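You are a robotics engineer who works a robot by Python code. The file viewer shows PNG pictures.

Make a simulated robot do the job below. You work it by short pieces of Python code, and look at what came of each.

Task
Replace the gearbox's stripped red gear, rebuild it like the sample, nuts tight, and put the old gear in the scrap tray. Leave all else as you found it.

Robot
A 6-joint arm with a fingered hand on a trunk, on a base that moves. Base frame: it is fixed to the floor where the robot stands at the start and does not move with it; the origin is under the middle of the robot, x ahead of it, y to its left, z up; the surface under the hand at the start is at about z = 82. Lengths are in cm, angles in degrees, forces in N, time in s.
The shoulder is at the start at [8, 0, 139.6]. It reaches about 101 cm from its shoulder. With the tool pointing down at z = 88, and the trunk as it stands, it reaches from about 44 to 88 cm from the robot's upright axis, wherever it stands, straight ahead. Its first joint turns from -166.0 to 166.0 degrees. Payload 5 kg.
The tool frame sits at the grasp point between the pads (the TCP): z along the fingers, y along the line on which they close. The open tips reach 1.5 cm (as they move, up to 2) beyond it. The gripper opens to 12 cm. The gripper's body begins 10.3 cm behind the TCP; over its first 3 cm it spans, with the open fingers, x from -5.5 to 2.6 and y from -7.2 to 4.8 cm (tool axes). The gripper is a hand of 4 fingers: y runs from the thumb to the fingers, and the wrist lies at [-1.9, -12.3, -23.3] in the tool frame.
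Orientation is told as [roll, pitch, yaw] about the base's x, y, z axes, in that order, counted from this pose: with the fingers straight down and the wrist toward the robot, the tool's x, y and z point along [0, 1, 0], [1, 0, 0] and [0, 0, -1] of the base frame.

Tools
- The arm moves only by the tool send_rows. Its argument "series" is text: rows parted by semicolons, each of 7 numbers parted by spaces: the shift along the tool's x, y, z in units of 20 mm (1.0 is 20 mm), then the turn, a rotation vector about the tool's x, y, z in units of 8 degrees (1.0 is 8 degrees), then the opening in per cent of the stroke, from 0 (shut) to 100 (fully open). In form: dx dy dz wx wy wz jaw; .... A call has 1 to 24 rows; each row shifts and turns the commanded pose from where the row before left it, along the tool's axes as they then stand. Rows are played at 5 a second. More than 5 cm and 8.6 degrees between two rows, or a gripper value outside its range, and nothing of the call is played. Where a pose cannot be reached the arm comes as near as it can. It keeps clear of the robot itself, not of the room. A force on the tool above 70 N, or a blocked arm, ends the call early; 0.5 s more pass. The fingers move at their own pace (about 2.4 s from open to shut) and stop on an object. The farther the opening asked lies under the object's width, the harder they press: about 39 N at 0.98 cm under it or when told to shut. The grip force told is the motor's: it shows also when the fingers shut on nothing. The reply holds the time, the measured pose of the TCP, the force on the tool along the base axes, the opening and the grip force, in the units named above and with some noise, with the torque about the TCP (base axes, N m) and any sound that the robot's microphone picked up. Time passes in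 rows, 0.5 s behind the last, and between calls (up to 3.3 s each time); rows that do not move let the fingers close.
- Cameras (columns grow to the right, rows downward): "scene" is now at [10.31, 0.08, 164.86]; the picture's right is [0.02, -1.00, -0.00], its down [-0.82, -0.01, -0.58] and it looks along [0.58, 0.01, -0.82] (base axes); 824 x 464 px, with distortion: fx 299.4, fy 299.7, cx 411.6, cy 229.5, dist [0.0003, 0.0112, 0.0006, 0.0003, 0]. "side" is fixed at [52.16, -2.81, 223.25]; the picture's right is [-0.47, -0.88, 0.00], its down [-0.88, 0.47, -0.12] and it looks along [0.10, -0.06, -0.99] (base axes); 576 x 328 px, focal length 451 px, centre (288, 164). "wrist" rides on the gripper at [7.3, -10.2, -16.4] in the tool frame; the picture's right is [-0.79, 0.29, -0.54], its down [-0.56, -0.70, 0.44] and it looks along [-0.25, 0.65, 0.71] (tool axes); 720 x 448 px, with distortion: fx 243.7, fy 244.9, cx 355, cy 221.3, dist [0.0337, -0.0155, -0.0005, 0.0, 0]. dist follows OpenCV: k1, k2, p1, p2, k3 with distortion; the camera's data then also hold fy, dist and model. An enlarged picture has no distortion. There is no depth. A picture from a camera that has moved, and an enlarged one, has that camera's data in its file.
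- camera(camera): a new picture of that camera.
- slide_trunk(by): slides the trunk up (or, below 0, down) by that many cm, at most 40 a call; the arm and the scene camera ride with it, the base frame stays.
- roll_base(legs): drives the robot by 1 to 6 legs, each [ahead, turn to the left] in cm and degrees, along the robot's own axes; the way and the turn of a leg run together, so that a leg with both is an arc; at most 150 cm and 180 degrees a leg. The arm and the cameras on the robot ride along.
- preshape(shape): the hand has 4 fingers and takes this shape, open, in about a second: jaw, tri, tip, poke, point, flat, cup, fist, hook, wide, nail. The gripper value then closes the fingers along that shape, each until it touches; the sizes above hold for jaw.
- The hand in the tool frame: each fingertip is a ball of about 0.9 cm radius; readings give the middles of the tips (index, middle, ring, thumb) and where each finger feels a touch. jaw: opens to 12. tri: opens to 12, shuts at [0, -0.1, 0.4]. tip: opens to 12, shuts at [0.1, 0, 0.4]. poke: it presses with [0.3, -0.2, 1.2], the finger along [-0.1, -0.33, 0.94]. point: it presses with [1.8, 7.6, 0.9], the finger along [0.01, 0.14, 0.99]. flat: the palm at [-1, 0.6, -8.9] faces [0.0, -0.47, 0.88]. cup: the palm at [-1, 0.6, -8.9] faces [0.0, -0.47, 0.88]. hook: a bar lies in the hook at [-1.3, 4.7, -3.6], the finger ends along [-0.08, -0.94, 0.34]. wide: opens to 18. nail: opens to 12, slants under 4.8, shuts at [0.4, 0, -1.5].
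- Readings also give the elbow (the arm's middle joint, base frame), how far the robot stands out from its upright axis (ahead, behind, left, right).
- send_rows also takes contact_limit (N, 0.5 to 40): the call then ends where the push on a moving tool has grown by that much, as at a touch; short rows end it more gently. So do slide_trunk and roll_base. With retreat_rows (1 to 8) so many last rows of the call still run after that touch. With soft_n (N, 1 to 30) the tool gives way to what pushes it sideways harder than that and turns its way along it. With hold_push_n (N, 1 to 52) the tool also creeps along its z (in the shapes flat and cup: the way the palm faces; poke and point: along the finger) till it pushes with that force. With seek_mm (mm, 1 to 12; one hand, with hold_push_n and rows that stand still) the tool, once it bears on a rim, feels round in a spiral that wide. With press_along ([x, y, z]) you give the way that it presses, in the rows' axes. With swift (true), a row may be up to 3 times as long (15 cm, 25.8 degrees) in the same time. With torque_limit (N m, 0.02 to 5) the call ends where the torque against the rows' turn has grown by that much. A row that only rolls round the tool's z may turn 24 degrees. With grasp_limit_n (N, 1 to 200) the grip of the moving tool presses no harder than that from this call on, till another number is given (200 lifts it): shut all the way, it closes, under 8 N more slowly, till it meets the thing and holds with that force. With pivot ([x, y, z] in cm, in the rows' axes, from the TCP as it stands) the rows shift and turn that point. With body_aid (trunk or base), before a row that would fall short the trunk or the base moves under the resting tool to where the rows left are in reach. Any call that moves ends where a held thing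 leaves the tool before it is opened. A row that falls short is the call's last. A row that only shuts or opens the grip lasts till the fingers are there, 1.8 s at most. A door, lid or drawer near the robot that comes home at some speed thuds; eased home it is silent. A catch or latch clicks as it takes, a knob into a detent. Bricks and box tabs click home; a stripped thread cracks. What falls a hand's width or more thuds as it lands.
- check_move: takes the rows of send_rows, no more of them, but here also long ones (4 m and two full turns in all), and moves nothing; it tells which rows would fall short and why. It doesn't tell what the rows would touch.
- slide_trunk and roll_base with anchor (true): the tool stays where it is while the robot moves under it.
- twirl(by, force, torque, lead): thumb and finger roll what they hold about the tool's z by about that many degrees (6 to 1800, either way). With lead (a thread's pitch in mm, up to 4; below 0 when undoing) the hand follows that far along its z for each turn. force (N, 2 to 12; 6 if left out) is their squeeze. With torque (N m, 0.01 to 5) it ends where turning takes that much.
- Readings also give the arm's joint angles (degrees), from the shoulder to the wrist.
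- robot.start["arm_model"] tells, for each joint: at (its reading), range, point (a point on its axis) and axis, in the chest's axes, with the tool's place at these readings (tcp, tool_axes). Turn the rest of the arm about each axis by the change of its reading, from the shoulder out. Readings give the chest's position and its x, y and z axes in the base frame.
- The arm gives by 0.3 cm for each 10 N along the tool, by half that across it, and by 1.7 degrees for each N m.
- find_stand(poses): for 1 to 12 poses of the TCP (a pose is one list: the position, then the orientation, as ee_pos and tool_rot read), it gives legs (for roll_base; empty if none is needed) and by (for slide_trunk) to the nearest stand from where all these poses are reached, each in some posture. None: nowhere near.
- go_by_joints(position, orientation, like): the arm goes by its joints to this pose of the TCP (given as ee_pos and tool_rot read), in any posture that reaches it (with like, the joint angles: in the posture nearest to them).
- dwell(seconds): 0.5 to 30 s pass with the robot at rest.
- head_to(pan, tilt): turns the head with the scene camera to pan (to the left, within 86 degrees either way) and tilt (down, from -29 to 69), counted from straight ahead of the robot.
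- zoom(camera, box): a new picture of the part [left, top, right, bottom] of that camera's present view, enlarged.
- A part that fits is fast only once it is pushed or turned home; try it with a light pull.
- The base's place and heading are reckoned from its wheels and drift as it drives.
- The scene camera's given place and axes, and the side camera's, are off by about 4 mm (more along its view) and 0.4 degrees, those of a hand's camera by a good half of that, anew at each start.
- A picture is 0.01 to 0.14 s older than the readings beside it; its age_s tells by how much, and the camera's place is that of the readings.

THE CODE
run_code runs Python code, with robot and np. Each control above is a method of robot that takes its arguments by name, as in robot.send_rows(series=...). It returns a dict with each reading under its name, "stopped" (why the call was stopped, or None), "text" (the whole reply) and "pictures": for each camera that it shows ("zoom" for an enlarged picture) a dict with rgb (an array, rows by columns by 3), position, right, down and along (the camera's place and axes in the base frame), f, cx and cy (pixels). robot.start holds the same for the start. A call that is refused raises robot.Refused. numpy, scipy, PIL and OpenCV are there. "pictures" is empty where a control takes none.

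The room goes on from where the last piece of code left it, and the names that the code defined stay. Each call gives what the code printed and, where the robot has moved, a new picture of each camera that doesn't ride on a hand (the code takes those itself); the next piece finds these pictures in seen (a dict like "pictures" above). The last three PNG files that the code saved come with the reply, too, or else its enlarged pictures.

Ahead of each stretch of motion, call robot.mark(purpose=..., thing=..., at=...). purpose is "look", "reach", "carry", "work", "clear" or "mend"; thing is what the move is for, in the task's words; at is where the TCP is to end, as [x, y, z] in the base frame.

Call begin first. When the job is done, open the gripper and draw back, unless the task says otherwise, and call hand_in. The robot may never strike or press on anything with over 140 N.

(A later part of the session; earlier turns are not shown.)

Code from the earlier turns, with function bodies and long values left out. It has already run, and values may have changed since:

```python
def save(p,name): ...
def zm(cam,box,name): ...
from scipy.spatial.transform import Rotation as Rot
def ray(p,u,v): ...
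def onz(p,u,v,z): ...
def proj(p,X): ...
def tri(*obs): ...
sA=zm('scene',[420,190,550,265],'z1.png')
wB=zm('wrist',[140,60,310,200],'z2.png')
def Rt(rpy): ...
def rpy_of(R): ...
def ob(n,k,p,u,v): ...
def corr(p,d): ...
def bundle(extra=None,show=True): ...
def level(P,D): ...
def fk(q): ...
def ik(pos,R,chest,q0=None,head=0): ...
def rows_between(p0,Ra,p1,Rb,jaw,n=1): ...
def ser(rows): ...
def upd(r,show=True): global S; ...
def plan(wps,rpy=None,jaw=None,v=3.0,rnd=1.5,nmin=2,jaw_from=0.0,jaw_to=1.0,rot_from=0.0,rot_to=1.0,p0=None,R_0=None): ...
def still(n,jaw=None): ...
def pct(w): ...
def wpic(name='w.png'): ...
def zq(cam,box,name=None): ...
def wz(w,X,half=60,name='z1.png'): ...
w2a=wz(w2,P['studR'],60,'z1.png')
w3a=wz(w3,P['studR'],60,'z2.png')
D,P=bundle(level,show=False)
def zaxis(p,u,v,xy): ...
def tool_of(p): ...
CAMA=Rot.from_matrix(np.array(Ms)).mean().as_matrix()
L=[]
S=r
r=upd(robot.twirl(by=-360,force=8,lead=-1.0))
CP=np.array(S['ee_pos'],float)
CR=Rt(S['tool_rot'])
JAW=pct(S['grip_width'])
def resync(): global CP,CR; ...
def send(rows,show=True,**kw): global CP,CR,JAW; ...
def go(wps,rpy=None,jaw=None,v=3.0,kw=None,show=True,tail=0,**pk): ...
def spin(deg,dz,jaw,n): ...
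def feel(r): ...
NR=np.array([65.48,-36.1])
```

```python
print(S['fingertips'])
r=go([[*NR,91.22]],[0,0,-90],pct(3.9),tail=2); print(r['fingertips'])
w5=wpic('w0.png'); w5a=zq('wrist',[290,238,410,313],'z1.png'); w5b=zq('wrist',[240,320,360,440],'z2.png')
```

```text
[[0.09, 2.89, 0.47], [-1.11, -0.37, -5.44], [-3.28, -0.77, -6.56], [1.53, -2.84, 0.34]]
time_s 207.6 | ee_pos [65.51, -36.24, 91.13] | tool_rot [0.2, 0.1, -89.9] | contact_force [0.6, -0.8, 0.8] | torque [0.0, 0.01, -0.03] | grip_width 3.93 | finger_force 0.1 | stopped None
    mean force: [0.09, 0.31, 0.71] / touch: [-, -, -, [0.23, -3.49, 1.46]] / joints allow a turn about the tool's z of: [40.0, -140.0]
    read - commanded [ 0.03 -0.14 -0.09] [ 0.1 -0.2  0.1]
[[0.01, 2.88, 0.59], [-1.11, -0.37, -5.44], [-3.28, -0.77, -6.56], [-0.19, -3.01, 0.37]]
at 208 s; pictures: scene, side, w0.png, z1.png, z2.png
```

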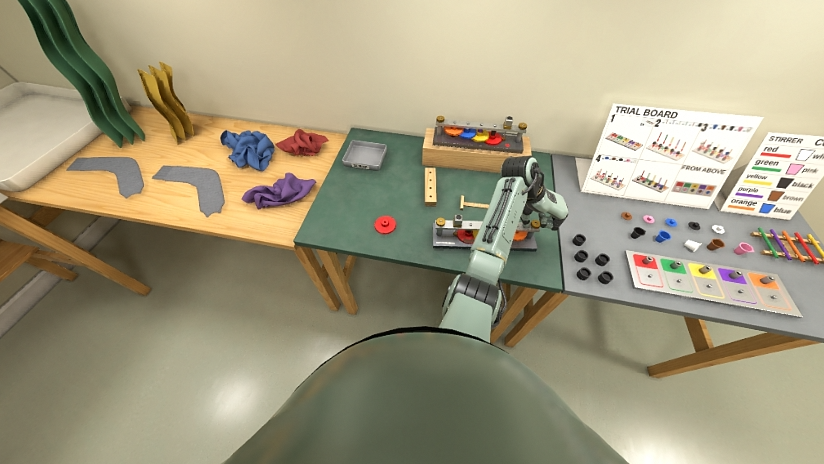

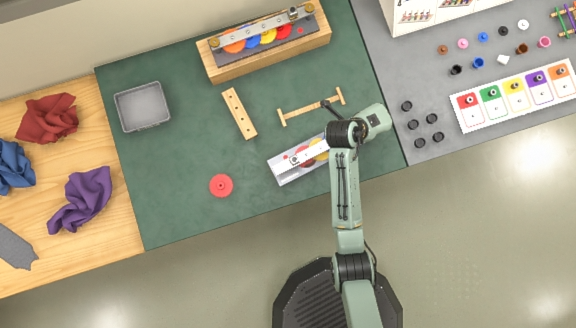

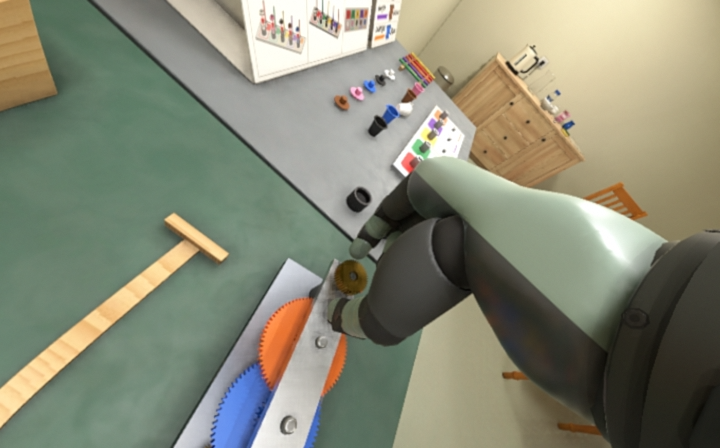

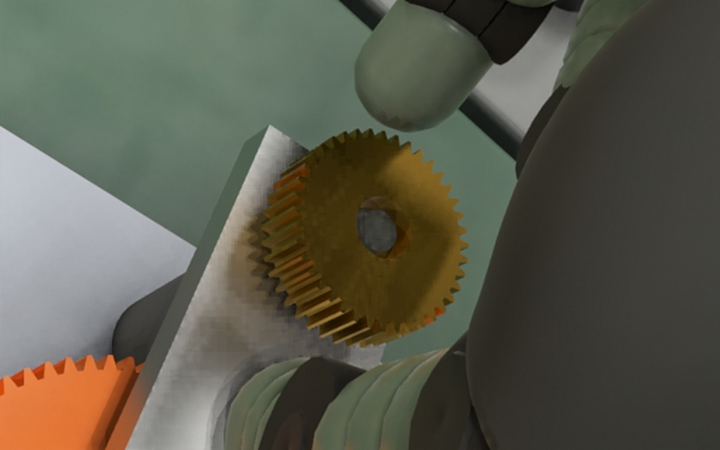

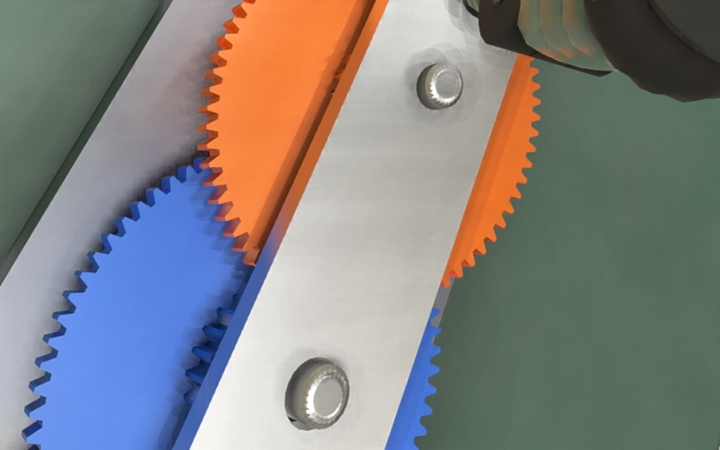

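```python
CAMP=np.array([7.36,-10.17,-16.48])
def tcam(p,d=None):
    """the same picture with the camera set in the tool frame"""
    q=dict(p); q['position']=CAMP.copy(); q['right'],q['down'],q['along']=CAMA.T
    return corr(q,np.zeros(6) if d is None else d)
def circ3(p,pts,z):
    X=np.array([onz(p,u,v,z) for u,v in pts])[:,:2]
    A=np.c_[2*X,np.ones(len(X))];s=np.linalg.lstsq(A,(X**2).sum(1),rcond=None)[0]
    c=s[:2];r=np.sqrt(s[2]+c@c);return c,r,np.std(np.linalg.norm(X-c,axis=1))
for z in (-0.6,-0.3,0,0.3):
    print(z,onz(tcam(w5a),384,228,z),onz(tcam(w2a),348.5,247,z),onz(tcam(w3a),363,227,z))
print(proj(tcam(w5a),[[0,2.88,0.55],[0,0,0]]))
print(proj(tcam(w2a),[[0,2.74,0.5],[0,0,0]]))
```

```text
-0.6 [ 0.06 -0.5  -0.6 ] [ 0.19 -0.41 -0.6 ] [ 0.14 -0.44 -0.6 ]
-0.3 [-0.08 -0.32 -0.3 ] [ 0.05 -0.23 -0.3 ] [ 0.   -0.26 -0.3 ]
0 [-0.22 -0.14  0.  ] [-0.08 -0.05  0.  ] [-0.13 -0.08  0.  ]
0.3 [-0.35  0.05  0.3 ] [-0.22  0.14  0.3 ] [-0.27  0.11  0.3 ]
[[410.42  65.33]
 [374.54 211.91]]
[[380.01 100.47]
 [344.83 241.29]]
at 208 s; pictures: none, as the robot has not moved
```

```python
NR=np.array([65.42,-36.03])
def stroke_undo(deg=120,pull=0.14,force=8):
    r=send(still(1,0),show=False,grasp_limit_n=force); g0=r['grip_width']
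    r=send(spin(-deg,0.125*deg/360+pull,0,13)+still(3,0),show=False)
    print('grip',g0,'->',r['grip_width'],r['finger_force'],r['ee_pos'],r['tool_rot'],feel(r),r['torque'],r['stopped'])
    return r
d=CR.T@(np.r_[NR,CP[2]]-CP)/2
send([np.r_[d,0,0,0,pct(3.3)]],show=False)
r=stroke_undo()
w6=wpic('w0.png'); w6a=zq('wrist',[290,238,410,313],'z1.png')
```

```text
grip 2.88 -> 2.65 8.4 [65.44, -35.97, 91.37] [-0.1, -0.3, 30.2] {'mean force': [-0.73, -0.13, -1.6], 'touch': [[0.07, 1.24, 0.43], None, None, [0.14, -1.39, 0.32]]} [0.03, 0.05, -0.02] None
at 213 s; pictures: scene, side, w0.png, z1.png
```

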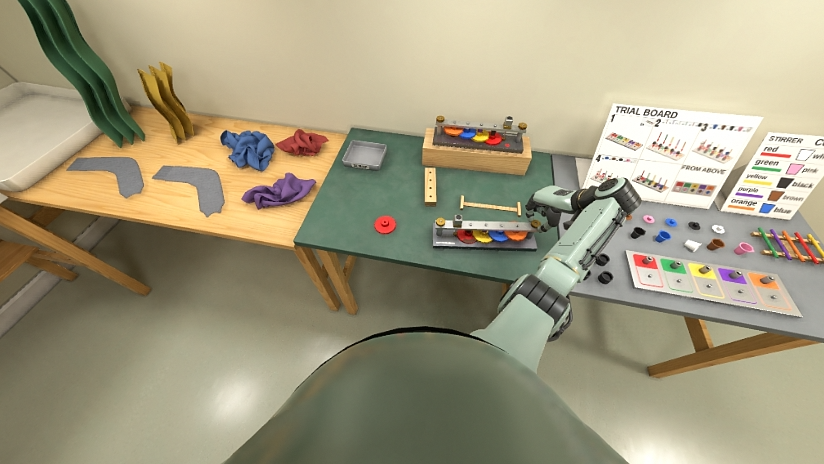

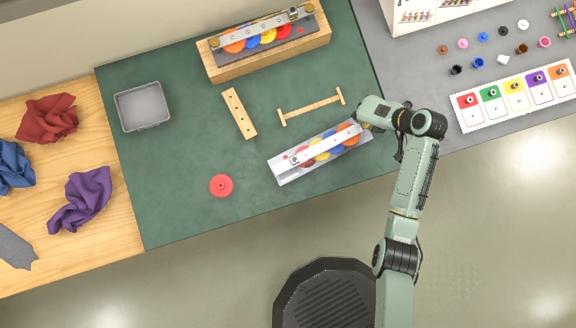

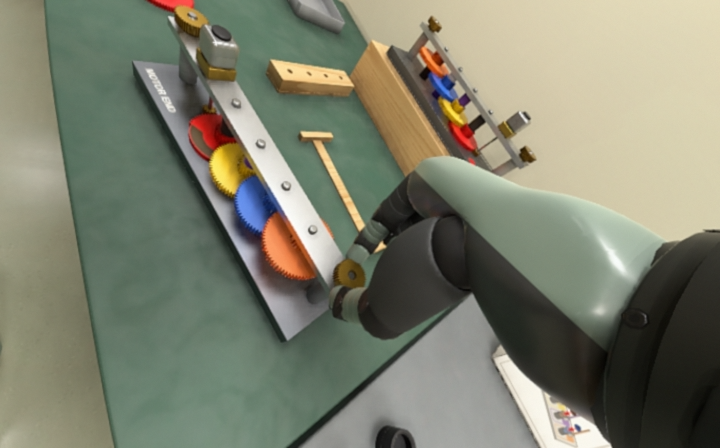

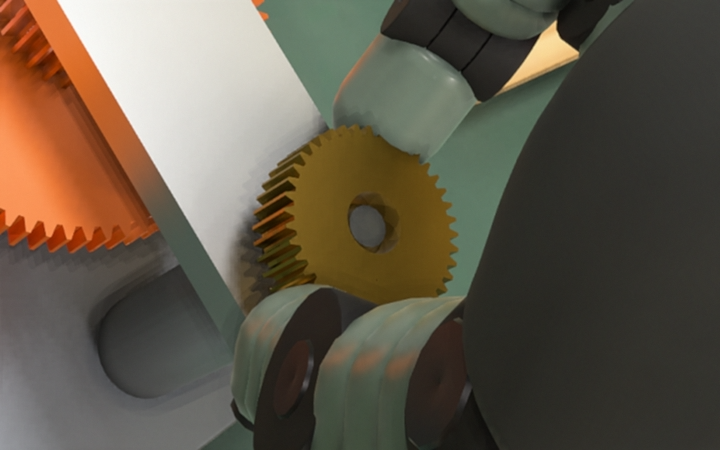

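```python
def stroke_back(deg=120,dz=-0.14,opening=3.9):
    return send(still(1,pct(opening))+spin(deg,dz,pct(opening),8),show=False)
nR=1051+120
for i in range(6):
    stroke_back(); r=stroke_undo(); nR+=120
    if r['stopped'] or r['mean force'][2]>-0.8: break
print(nR,CP)
w6=wpic('w0.png'); w6a=zq('wrist',[290,238,410,313],'z1.png')
```

```text
grip 2.07 -> 2.35 3.5 [65.42, -36.06, 91.35] [-0.2, -0.1, 29.9] {'mean force': [0.67, 0.59, -1.47], 'touch': [[0.07, 1.32, 0.46], None, None, [0.05, -1.42, 0.33]]} [0.02, 0.0, -0.03] None
grip 2.57 -> 2.51 8.0 [65.4, -36.06, 91.49] [-0.2, -0.2, 30.0] {'mean force': [-0.48, 0.45, 0.25], 'touch': [[-0.04, 1.32, 0.42], None, None, [0.09, -1.41, 0.27]]} [-0.02, -0.05, -0.02] None
1411 [ 65.42 -36.03  91.48]
at 230 s; pictures: scene, side, w0.png, z1.png
```

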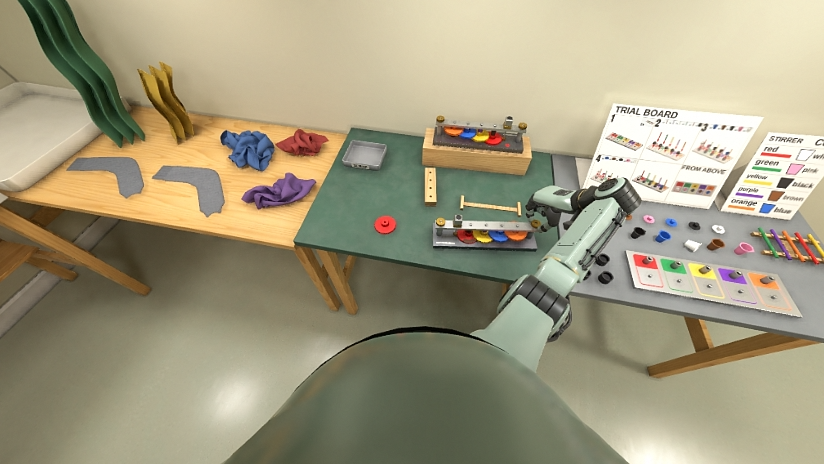

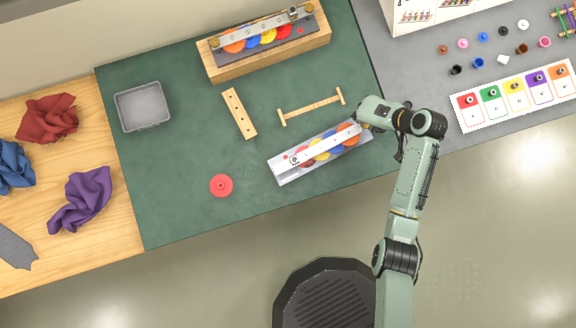

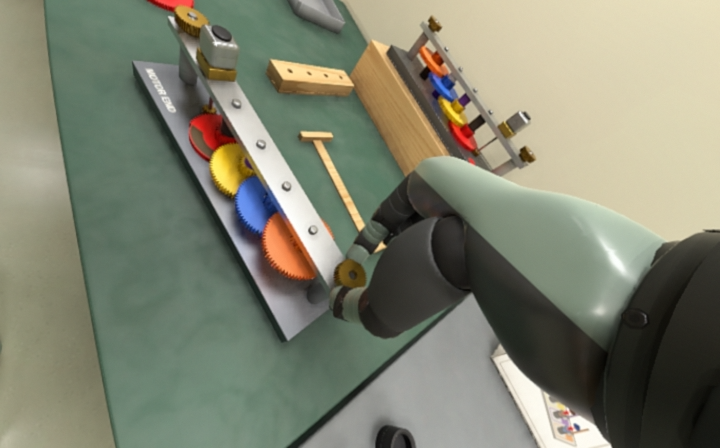

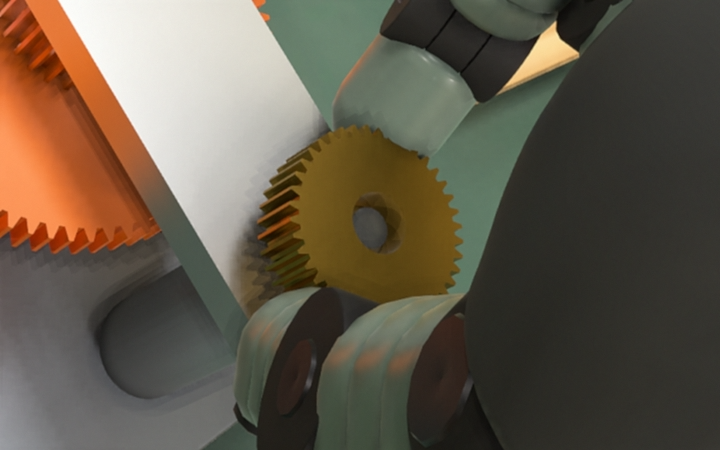

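```python
r=send([np.r_[0,0,-0.05,0,0,0,0]]*4+still(3,0),contact_limit=4)
w6=wpic('w0.png'); w6a=zq('wrist',[290,238,410,313],'z1.png')
```

```text
time_s 231.3 | ee_pos [65.38, -36.18, 91.4] | tool_rot [-0.2, -0.2, 30.0] | contact_force [-0.7, 1.7, -3.0] | torque [0.0, -0.01, 0.0] | grip_width 2.49 | finger_force 7.7 | stopped stopped in row 5: the force on the tool changed by as much as was asked; the commanded pose now lies on the row's line, as far along as the tool got
    touch: [[0.01, 1.28, 0.39], -, -, [0.11, -1.4, 0.3]] / joints allow a turn about the tool's z of: [170.0, -20.0] / stopped in row 5: the force on the tool changed by as much as was asked; the commanded pose now lies on the row's line, as far along as the tool got
at 231 s; pictures: scene, side, w0.png, z1.png
```

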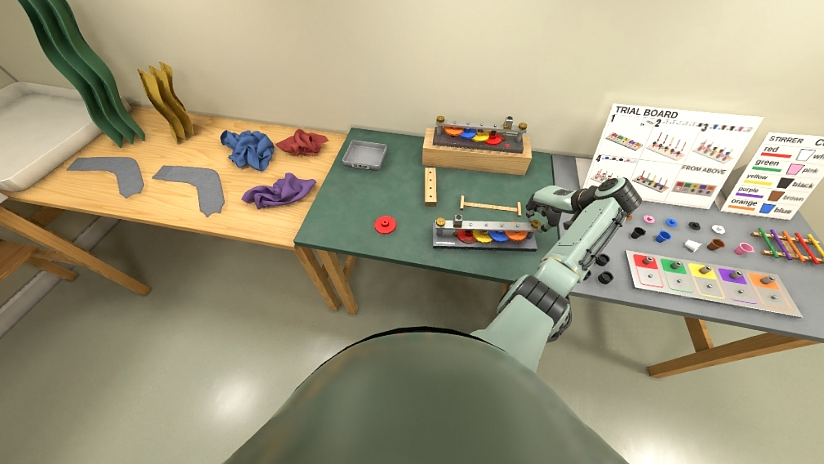

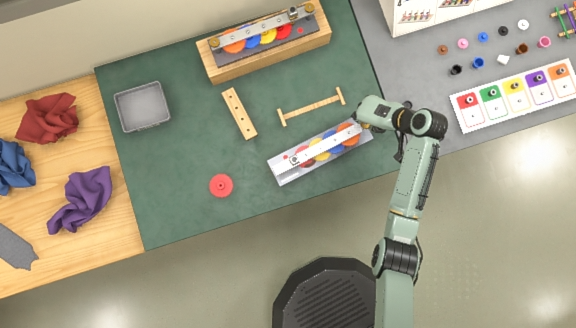

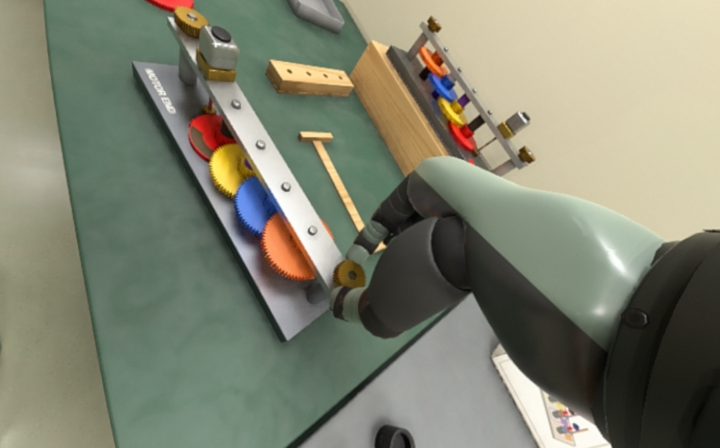

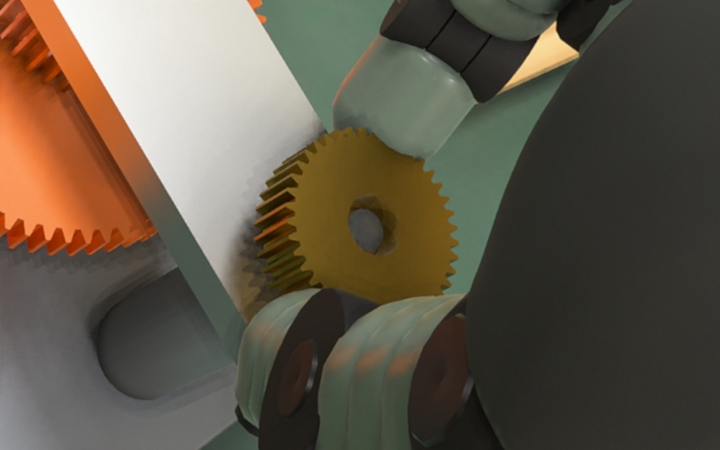

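```python
CP=np.array([65.42,-36.03,91.6]); CR=Rt([0,0,30])
def send(rows,show=True,**kw):
    global JAW,CP,CR
    r=robot.send_rows(series=ser(rows),**kw); JAW=float(rows[-1][6]); upd(r,show)
    path=[(CP,CR)]
    for q in rows:
        q=np.round(q,4); p,R=path[-1]; path.append((p+R@q[:3]*2,R@Rot.from_rotvec(np.radians(q[3:6]*8)).as_matrix()))
    if 'hold_push_n' in kw or 'soft_n' in kw: resync()
    elif r['stopped']:
        best=None;m=np.array(r['ee_pos']);mR=Rt(r['tool_rot'])
        for (pa,Ra),(pb,Rb) in zip(path[:-1],path[1:]):
            rv=Rot.from_matrix(Ra.T@Rb).as_rotvec()
            for t in np.linspace(0,1,21):
                p=pa+(pb-pa)*t;R=Ra@Rot.from_rotvec(rv*t).as_matrix()
                e=np.linalg.norm(p-m)+10*Rot.from_matrix(R.T@mR).magnitude()
                if best is None or e<best[0]: best=(e,p,R)
        CP,CR=best[1],best[2]
        if best[0]>0.6: resync()
    else: CP,CR=path[-1]
    if show: print('    commanded',CP,'read - commanded',np.array(r['ee_pos'])-CP,np.degrees(Rot.from_matrix(Rt(r['tool_rot'])@CR.T).as_rotvec()))
    return r
def stroke_undo(deg=150,pull=0.25,force=8):
    r=send(still(1,0),show=False,grasp_limit_n=force); g0=r['grip_width']
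    r=send(spin(-deg,0.125*deg/360+pull,0,15)+still(3,0),show=False)
    print('grip',g0,'->',r['grip_width'],r['finger_force'],r['ee_pos'],r['tool_rot'],feel(r),r['torque'],r['stopped'])
    return r
def stroke_back(deg=150,dz=-0.25,opening=3.9):
    return send(still(1,pct(opening))+spin(deg,dz,pct(opening),9),show=False)
for i in range(6):
    stroke_back(dz=-0.25); r=stroke_undo(); nR+=150
    if r['stopped'] or r['mean force'][2]>-0.8: break
print(nR,CP)
w6=wpic('w0.png'); w6a=zq('wrist',[290,238,410,313],'z1.png')
```

```text
grip 2.41 -> 2.46 8.0 [65.45, -35.98, 91.63] [-0.3, -0.1, 30.0] {'mean force': [0.39, -0.9, -0.84], 'touch': [[0.08, 1.24, 0.43], None, None, [0.11, -1.4, 0.3]]} [-0.01, 0.01, 0.03] None
grip 2.52 -> 2.53 8.2 [65.39, -36.04, 91.65] [-0.2, -0.4, 30.1] {'mean force': [0.07, 0.02, -0.48], 'touch': [[0.14, 1.28, 0.43], None, None, [0.12, -1.37, 0.34]]} [-0.01, -0.02, 0.04] None
1711 [ 65.42 -36.03  91.7 ]
at 249 s; pictures: scene, side, w0.png, z1.png
```

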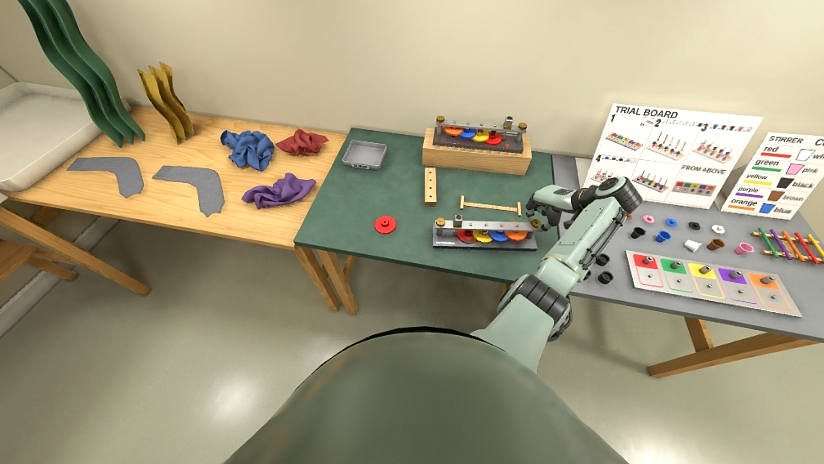

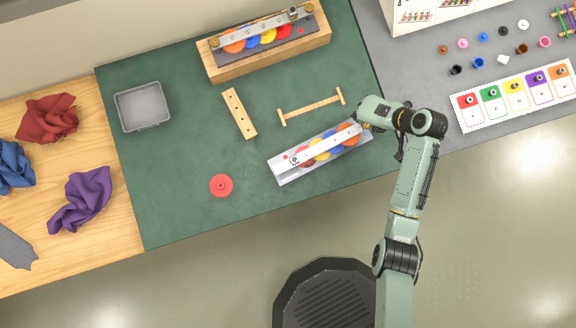

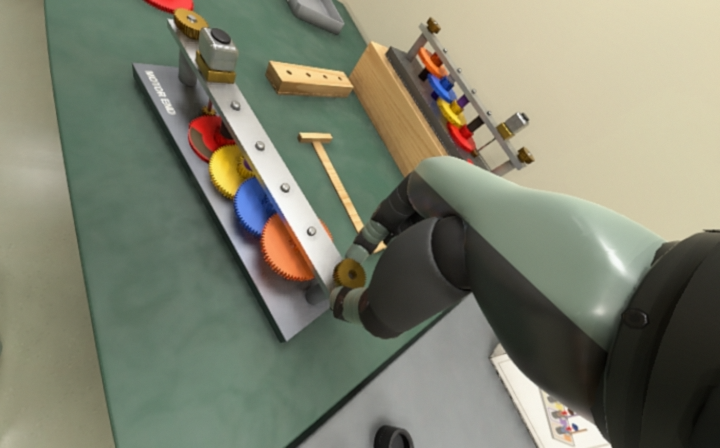

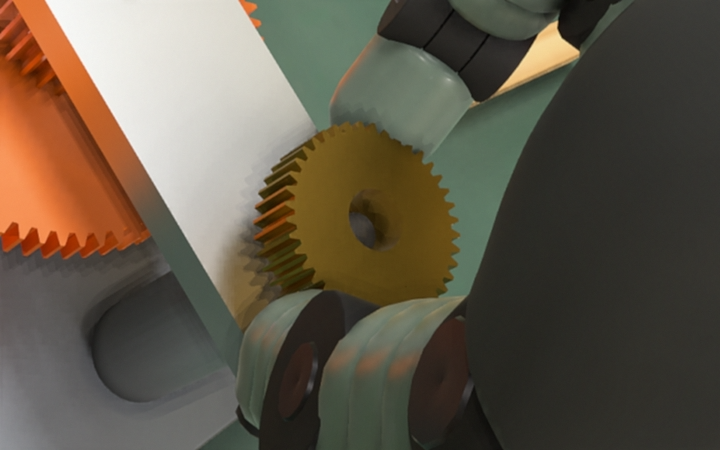

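```python
robot.mark(purpose='carry',thing='right thumb nut',at=[58.0,-33.0,83.5])
r=send([np.r_[0,0,-0.1,0,0,0,0]]*2+[np.r_[0,0,-0.2,0,0,0,0]]*4+still(2,0),contact_limit=4)
w6=wpic('w0.png'); w6a=zq('wrist',[290,238,410,313],'z1.png')
```

```text
time_s 251.4 | ee_pos [65.32, -35.93, 93.73] | tool_rot [-0.2, -0.3, 30.1] | contact_force [-0.7, 0.3, 0.8] | torque [-0.01, 0.02, 0.01] | grip_width 2.4 | finger_force 7.9 | stopped None
    mean force: [0.0, 0.21, -0.54] / touch: [[0.07, 1.31, 0.49], -, -, [0.19, -1.35, 0.38]] / joints allow a turn about the tool's z of: [170.0, -30.0]
    commanded [ 65.42 -36.03  93.7 ] read - commanded [-0.1   0.1   0.03] [-0.02 -0.36  0.11]
at 251 s; pictures: scene, side, w0.png, z1.png
```

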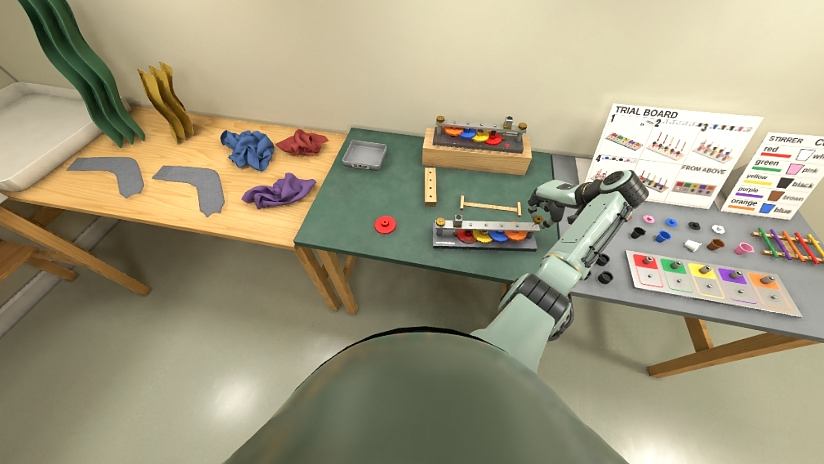

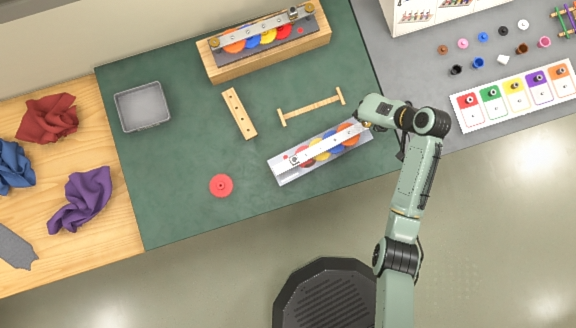

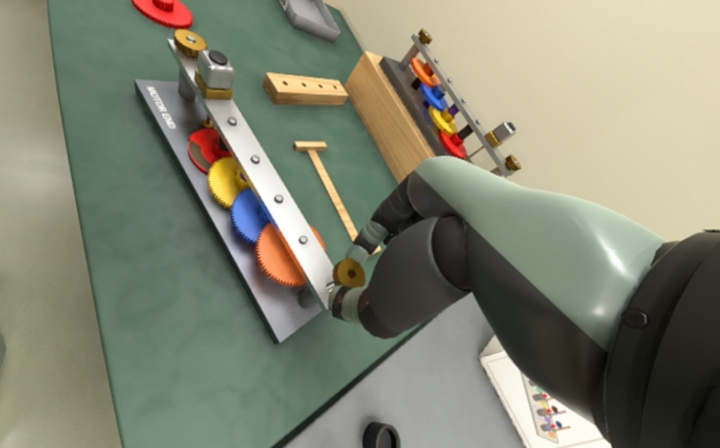

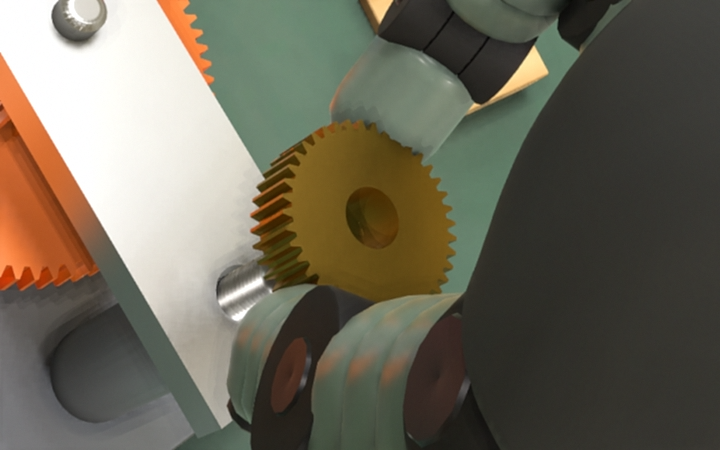

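```python
cw=lambda p: corr(p,D['wrist'])
print('bridge BR top',tri((cw(w5a),269,124),(cw(wB),548,258)))
print('bridge FR top',tri((cw(w6a),231,421),(cw(wB),510,296),(corr(sA,D['scene']),749,251)))
print('bridge FR bottom',tri((cw(w6a),197,438),(cw(wB),504,306),(corr(sA,D['scene']),745,259)))
g=zq('scene',[372,213,398,236],'z1.png'); gs=corr(g,D['scene'])
n1=zq('wrist',[160,15,220,62],'z2.png'); n2=zq('wrist',[120,0,200,40],'z3.png')
print(g['f'],n1['f'],n2['f'])
```

```text
bridge BR top (array([ 66.93, -37.59,  89.5 ]), [0.04816457700405539, 0.04816457700407968])
bridge FR top (array([ 64.19, -37.54,  89.26]), [0.1447513402877555, 0.03316274262018461, 0.11612642615007897])
bridge FR bottom (array([ 63.96, -37.51,  88.76]), [0.08510892324332575, 0.05341479202134129, 0.042208875206291456])
4688.2 2385.4 2197.3
at 251 s; pictures: z1.png, z2.png, z3.png
```

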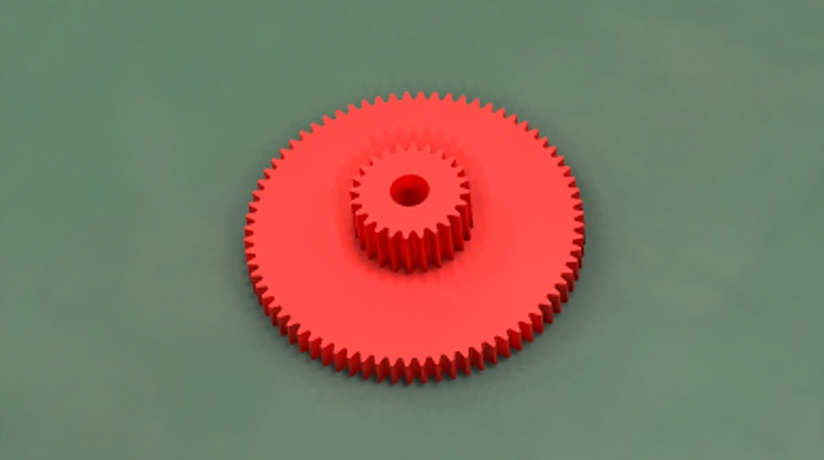

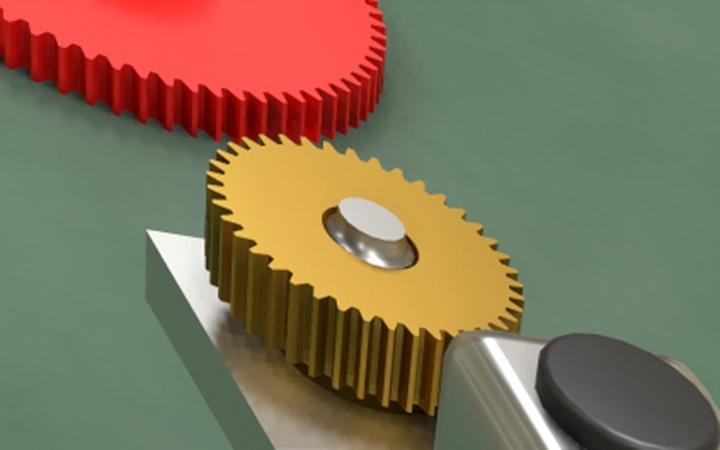

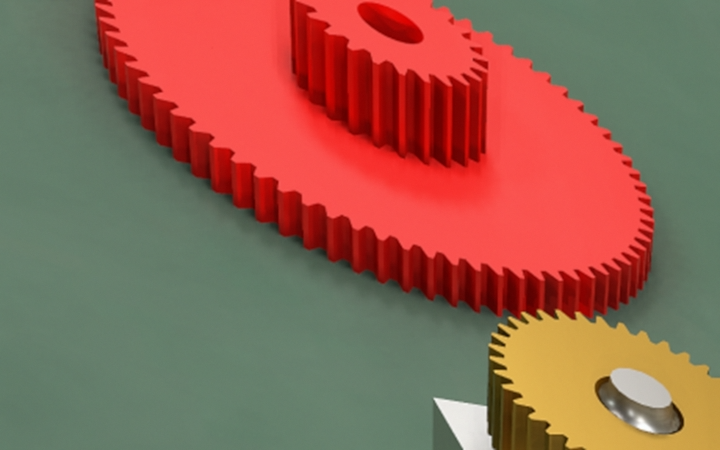

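```python
ob('new','wrist',n2,390,22); ob('studL','wrist',n1,372,219); ob('new','scene',g,409.5,190)
D,P=bundle(level,show=False); print(D); print(P['new'],P['studL'],P['studR'],P['s1'],P['s4'])
def vlen(p,a,b,z):
    X=onz(p,*a,z); Y=zaxis(p,*b,X[:2]); return X,X[2]-Y[2]
zt=P['new'][2]
print('pinion h',vlen(cw(n2),(429,80),(429,163),zt),vlen(corr(g,D['scene']),(414,238),(415,272),zt))
print('disc h',vlen(cw(n2),(476,268),(476,311),zt-1.2),vlen(corr(g,D['scene']),(420,365),(421,383),zt-1.2))
c=corr(g,D['scene'])
print('pinion dia',np.linalg.norm(onz(c,351,190,zt)-onz(c,470,190,zt)),'hole',np.linalg.norm(onz(c,389.5,190,zt)-onz(c,429.5,190,zt)),'disc',np.linalg.norm(onz(c,245,228,zt-1.2)-onz(c,585,228,zt-1.2)))
print('knurl h',vlen(cw(n1),(385,324),(385,405),90.8),'bridge t',vlen(cw(n1),(147,230),(147,299),89.5))
print('nut hole',zaxis(cw(n1),370,236,P['studL'][:2]))
```

```text
{'scene': array([-0.23, -0.14, -0.05, -0.04, -0.39, -0.44]), 'side': array([ 0.04,  0.01, -0.01, -0.12,  0.02, -0.21]), 'wrist': array([-0.02,  0.02,  0.02,  0.12,  0.03, -0.11])}
[70.32 11.02 83.89] [65.85 -7.12 91.06] [ 65.46 -36.14  91.06] [ 65.74 -16.49  89.86] [ 65.59 -30.91  89.86]
pinion h (array([70.36,  9.75, 83.89]), np.float64(1.2913831802776627)) (array([69.04, 10.81, 83.89]), np.float64(1.2345535838535255))
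disc h (array([70.03,  7.2 , 82.69]), np.float64(0.7039830854094902)) (array([66.57, 10.58, 82.69]), np.float64(0.6748867101013758))
pinion dia 2.5629660380102637 hole 0.8615018320383434 disc 7.388187125846026
knurl h (array([65.46, -8.35, 90.8 ]), np.float64(0.9136604014057923)) bridge t (array([64.36, -5.65, 89.5 ]), np.float64(0.7887430396996251))
nut hole [65.84 -7.11 90.87]
at 251 s; pictures: none, as the robot has not moved
```

```python
def down(dist,step=0.15,lim=2.5,**kw):
    n=int(np.ceil(dist/step)); d=CR.T@np.array([0,0,-dist/n])/2
    return send([np.r_[d,0,0,0,JAW]]*n+still(1),contact_limit=lim,**kw)
PARK={}
robot.mark(purpose='carry',thing='right thumb nut',at=[56.5,-38.5,83.4])
r=go([[56.5,-38.5,93.5],[56.5,-38.5,84.2]],[0,0,0],rnd=5,v=2.5)
r=down(1.2,0.12,2.0); print(r['fingertips'])
w7=wpic('w0.png'); w7a=zq('wrist',[290,238,410,313],'z1.png')
```

```text
time_s 254.1 | ee_pos [56.51, -38.56, 84.01] | tool_rot [0.2, 0.0, 0.0] | contact_force [0.4, -0.4, -0.3] | torque [0.0, 0.02, -0.03] | grip_width 2.42 | finger_force 8.2 | stopped None
    touch: [[0.0, 1.31, 0.59], -, -, [0.2, -1.4, 0.25]] / joints allow a turn about the tool's z of: [160.0, -60.0]
    commanded [ 56.5 -38.5  84.2] read - commanded [ 0.01 -0.06 -0.19] [ 0.2 -0.   0. ]
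time_s 256.0 | ee_pos [56.63, -38.36, 83.56] | tool_rot [0.2, -0.1, 0.1] | contact_force [1.3, -0.3, 0.7] | torque [-0.01, -0.04, -0.04] | grip_width 2.44 | finger_force 7.6 | stopped stopped in row 7: the force on the tool changed by as much as was asked; the commanded pose now lies on the row's line, as far along as the tool got
    touch: [[0.08, 1.35, 0.61], -, -, [0.11, -1.48, 0.26]] / joints allow a turn about the tool's z of: [160.0, -60.0] / stopped in row 7: the force on the tool changed by as much as was asked; the commanded pose now lies on the row's line, as far along as the tool got
    commanded [ 56.5  -38.5   83.56] read - commanded [0.13 0.14 0.  ] [ 0.2 -0.1  0.1]
[[0.08, 2.0, 0.52], [-1.09, -0.1, -6.92], [-3.31, -0.45, -7.82], [0.02, -2.05, 0.31]]
at 256 s; pictures: scene, side, w0.png, z1.png
```

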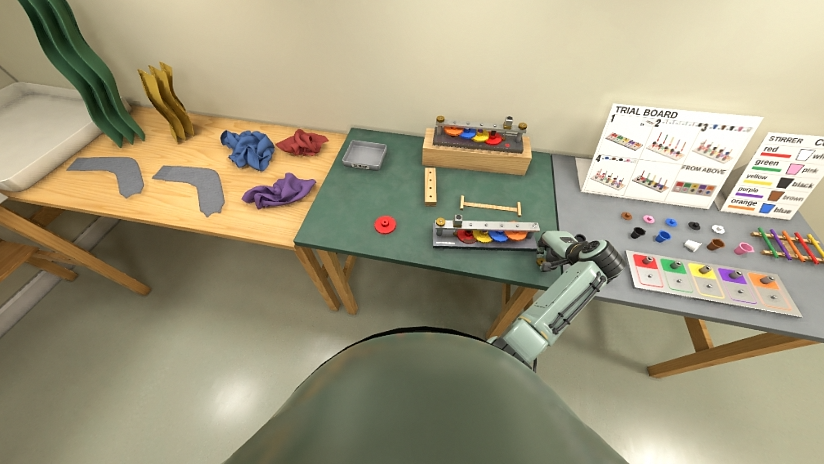

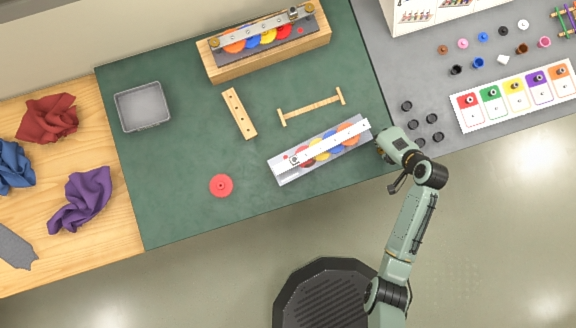

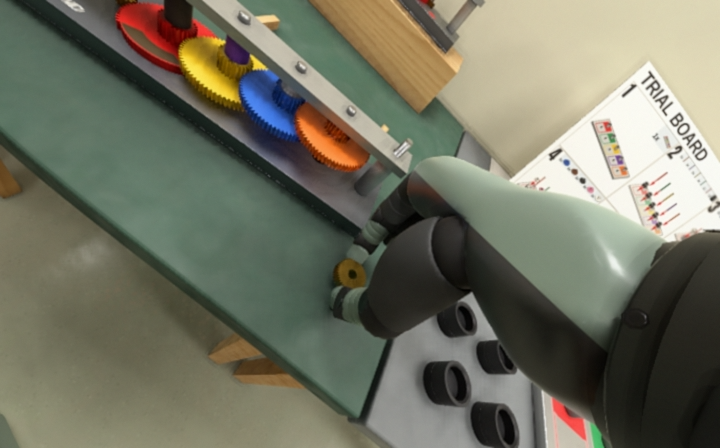

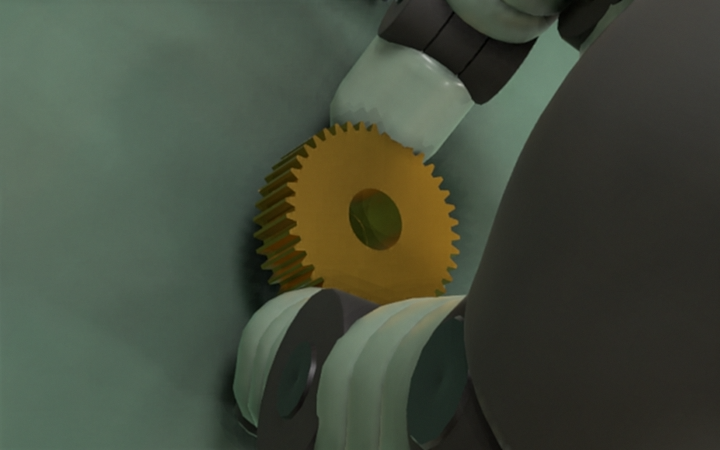

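```python
PARK['nutR']=(CP.copy(),0)
robot.mark(purpose='clear',thing='right thumb nut',at=[56.5,-38.5,88])
send(still(1,pct(4.0)),show=False)
w8a=zq('wrist',[290,238,410,313],'z1.png')
NL=np.array([65.83,-7.05])
robot.mark(purpose='reach',thing='left thumb nut',at=[*NL,91.0])
r=go([[56.5,-38.5,96.5],[62,-12,97],[*NL,96.5],[*NL,94.0]],[0,0,-42],rnd=5,v=3.5,rot_from=0.25,rot_to=0.95,tail=1)
w8=wpic('w0.png'); w8b=zq('wrist',[280,245,400,320],'z2.png')
```

```text
time_s 262.1 | ee_pos [65.62, -7.08, 94.0] | tool_rot [-0.1, -0.1, -42.0] | contact_force [-0.1, -0.1, 1.4] | torque [0.01, 0.03, -0.02] | grip_width 4.14 | finger_force 0.1 | stopped None
    joints allow a turn about the tool's z of: [50.0, -130.0]
    commanded [65.83 -7.05 94.  ] read - commanded [-0.21 -0.03 -0.  ] [-0.14 -0.01 -0.  ]
at 262 s; pictures: scene, side, z1.png, w0.png, z2.png
```

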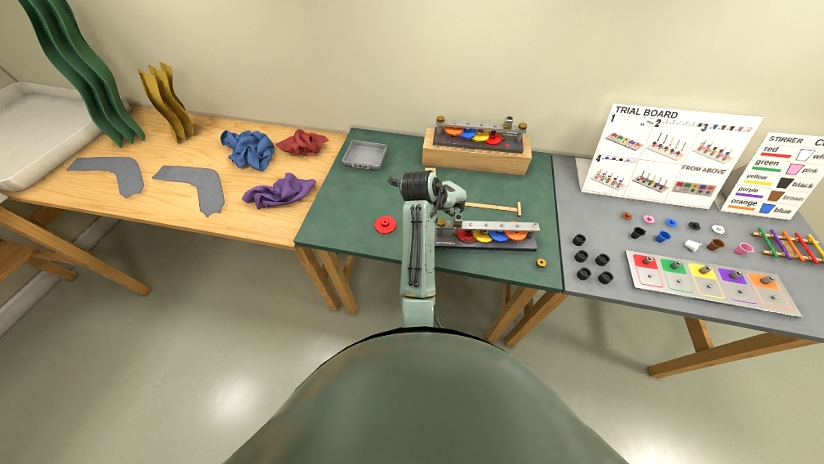

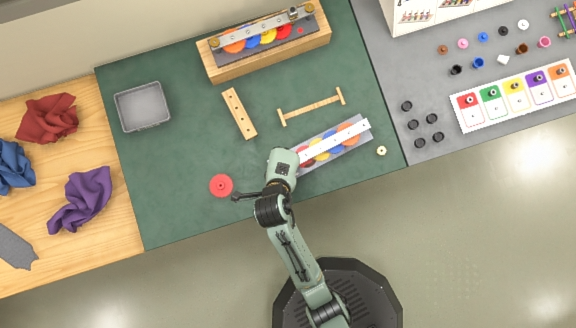

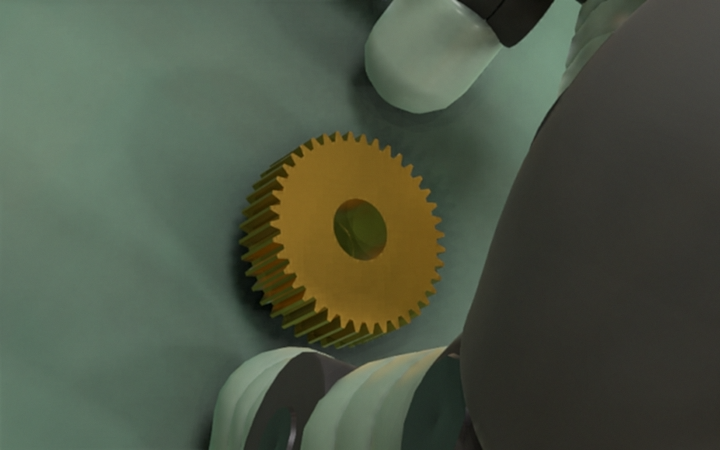

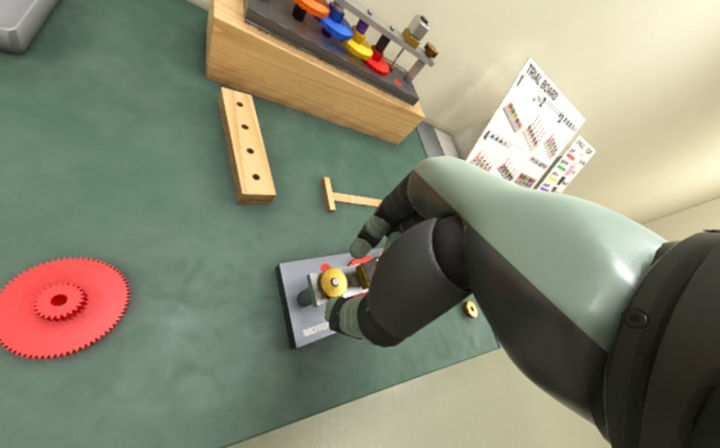

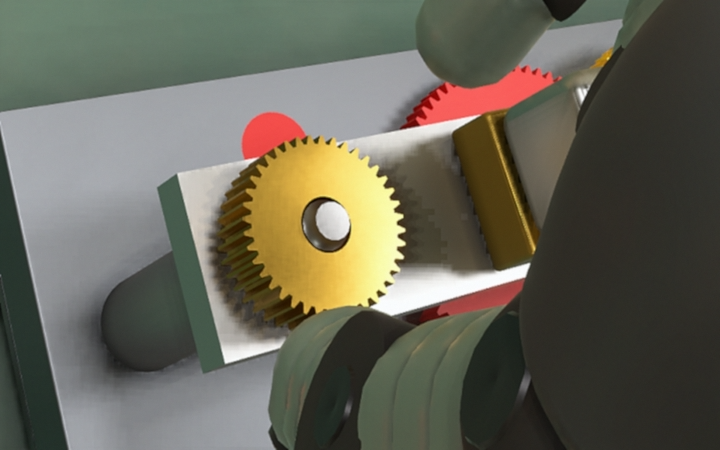

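```python
t=onz(tcam(w8b),326.5,224,94.0-90.85); print('tool',t,'base',CP+CR@t, onz(cw(w8b),326.5,224,90.85))
w8c=zq('wrist',[0,245,140,365]); 
NL=(np.array(onz(cw(w8b),326.5,224,90.85)[:2])+(CP+CR@t)[:2]+np.array([65.85,-7.12]))/3; print(NL)
r=go([[*NL,91.05]],[0,0,-42],pct(3.8),v=1.5,tail=2)
w9=wpic('w0.png'); w9a=zq('wrist',[290,238,410,313],'z1.png')
```

```text
tool [0.01 0.1  3.15] base [65.91 -7.11 90.85] [65.79 -7.13 90.85]
[65.85 -7.12]
time_s 263.1 | ee_pos [65.58, -7.31, 91.03] | tool_rot [-0.1, -0.1, -42.0] | contact_force [0.8, 0.2, 0.3] | torque [0.01, -0.02, -0.01] | grip_width 3.84 | finger_force 0.1 | stopped None
    mean force: [0.29, 0.05, -0.16] / joints allow a turn about the tool's z of: [60.0, -140.0]
    commanded [65.85 -7.12 91.05] read - commanded [-0.27 -0.19 -0.02] [-0.14 -0.01 -0.  ]
at 263 s; pictures: scene, side, w0.png, z1.png
```

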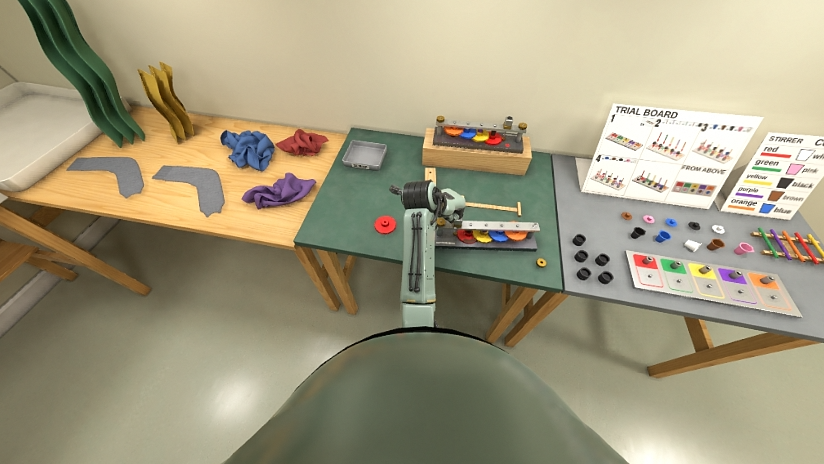

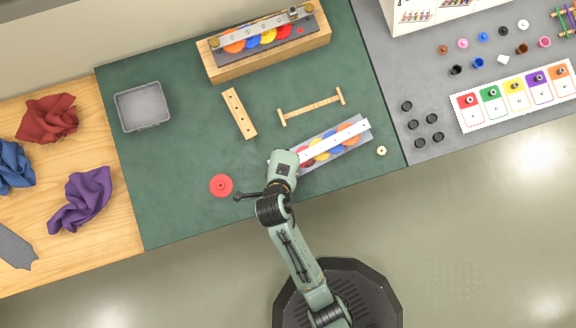

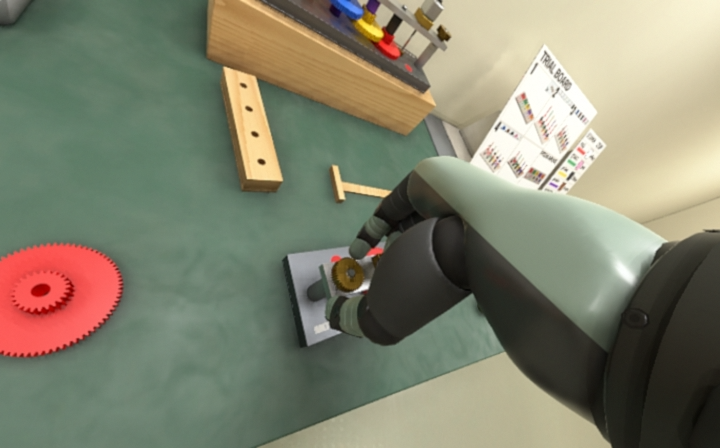

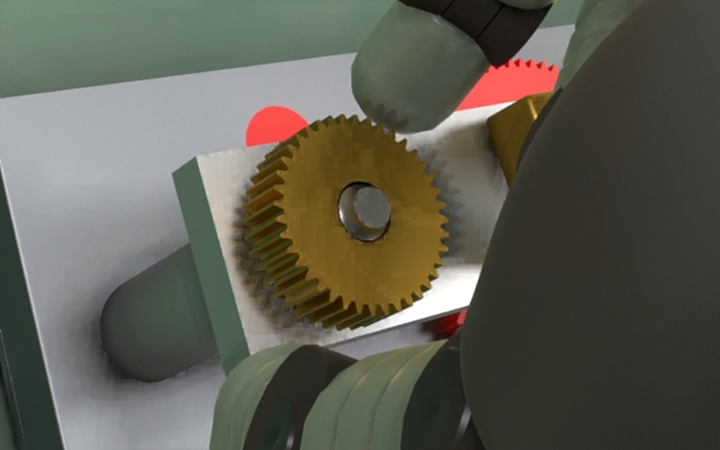

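```python
robot.mark(purpose='work',thing='left thumb nut',at=[*NL,91.6])
r=send(still(1,0),grasp_limit_n=12)
r=send(spin(-12,0,0,4)+still(2,0)); print(r['fingertips'])
w9b=zq('wrist',[290,238,410,313],'z1.png')
r=send(spin(-74,0.03,0,10)+still(2,0)); print(r['fingertips'])
w9=wpic('w0.png'); w9c=zq('wrist',[290,238,410,313],'z2.png')
```

```text
time_s 264.8 | ee_pos [65.57, -7.3, 91.07] | tool_rot [-0.1, -0.2, -42.0] | contact_force [-1.1, 0.0, -0.8] | torque [-0.01, -0.05, 0.0] | grip_width 2.62 | finger_force 11.8 | stopped None
    mean force: [-0.27, 0.13, 0.2] / touch: [[0.13, 1.48, 0.64], -, -, [0.11, -1.27, 0.37]] / joints allow a turn about the tool's z of: [60.0, -140.0]
    commanded [65.85 -7.12 91.05] read - commanded [-0.28 -0.18  0.02] [-0.21 -0.08 -0.  ]
time_s 266.2 | ee_pos [65.61, -7.3, 91.06] | tool_rot [0.0, -0.4, -29.9] | contact_force [-3.1, 0.1, 0.2] | torque [-0.03, 0.02, -0.03] | grip_width 2.61 | finger_force 11.9 | stopped None
    mean force: [-2.24, -0.35, 0.36] / touch: [[0.05, 1.38, 0.38], -, -, [0.06, -1.24, 0.29]] / joints allow a turn about the tool's z of: [70.0, -130.0]
    commanded [65.85 -7.12 91.05] read - commanded [-0.24 -0.18  0.01] [-0.2  -0.35  0.1 ]
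[[0.12, 2.01, 0.41], [-1.11, -0.3, -6.91], [-3.37, -0.5, -7.73], [0.02, -2.1, 0.3]]
time_s 268.7 | ee_pos [65.82, -7.24, 91.02] | tool_rot [-0.7, -0.4, 44.3] | contact_force [2.2, -5.4, 0.0] | torque [-0.05, 0.01, -0.05] | grip_width 2.5 | finger_force 12.0 | stopped None
    mean force: [1.72, -4.53, 0.07] / touch: [[0.11, 1.39, 0.39], -, -, [0.03, -1.3, 0.46]] / joints allow a turn about the tool's z of: [140.0, -60.0]
    commanded [65.85 -7.12 91.08] read - commanded [-0.03 -0.12 -0.06] [-0.22 -0.77  0.3 ]
[[0.13, 2.05, 0.38], [-1.11, -0.3, -6.91], [-3.37, -0.5, -7.73], [0.02, -2.1, 0.3]]
at 269 s; pictures: scene, side, z1.png, w0.png, z2.png
```

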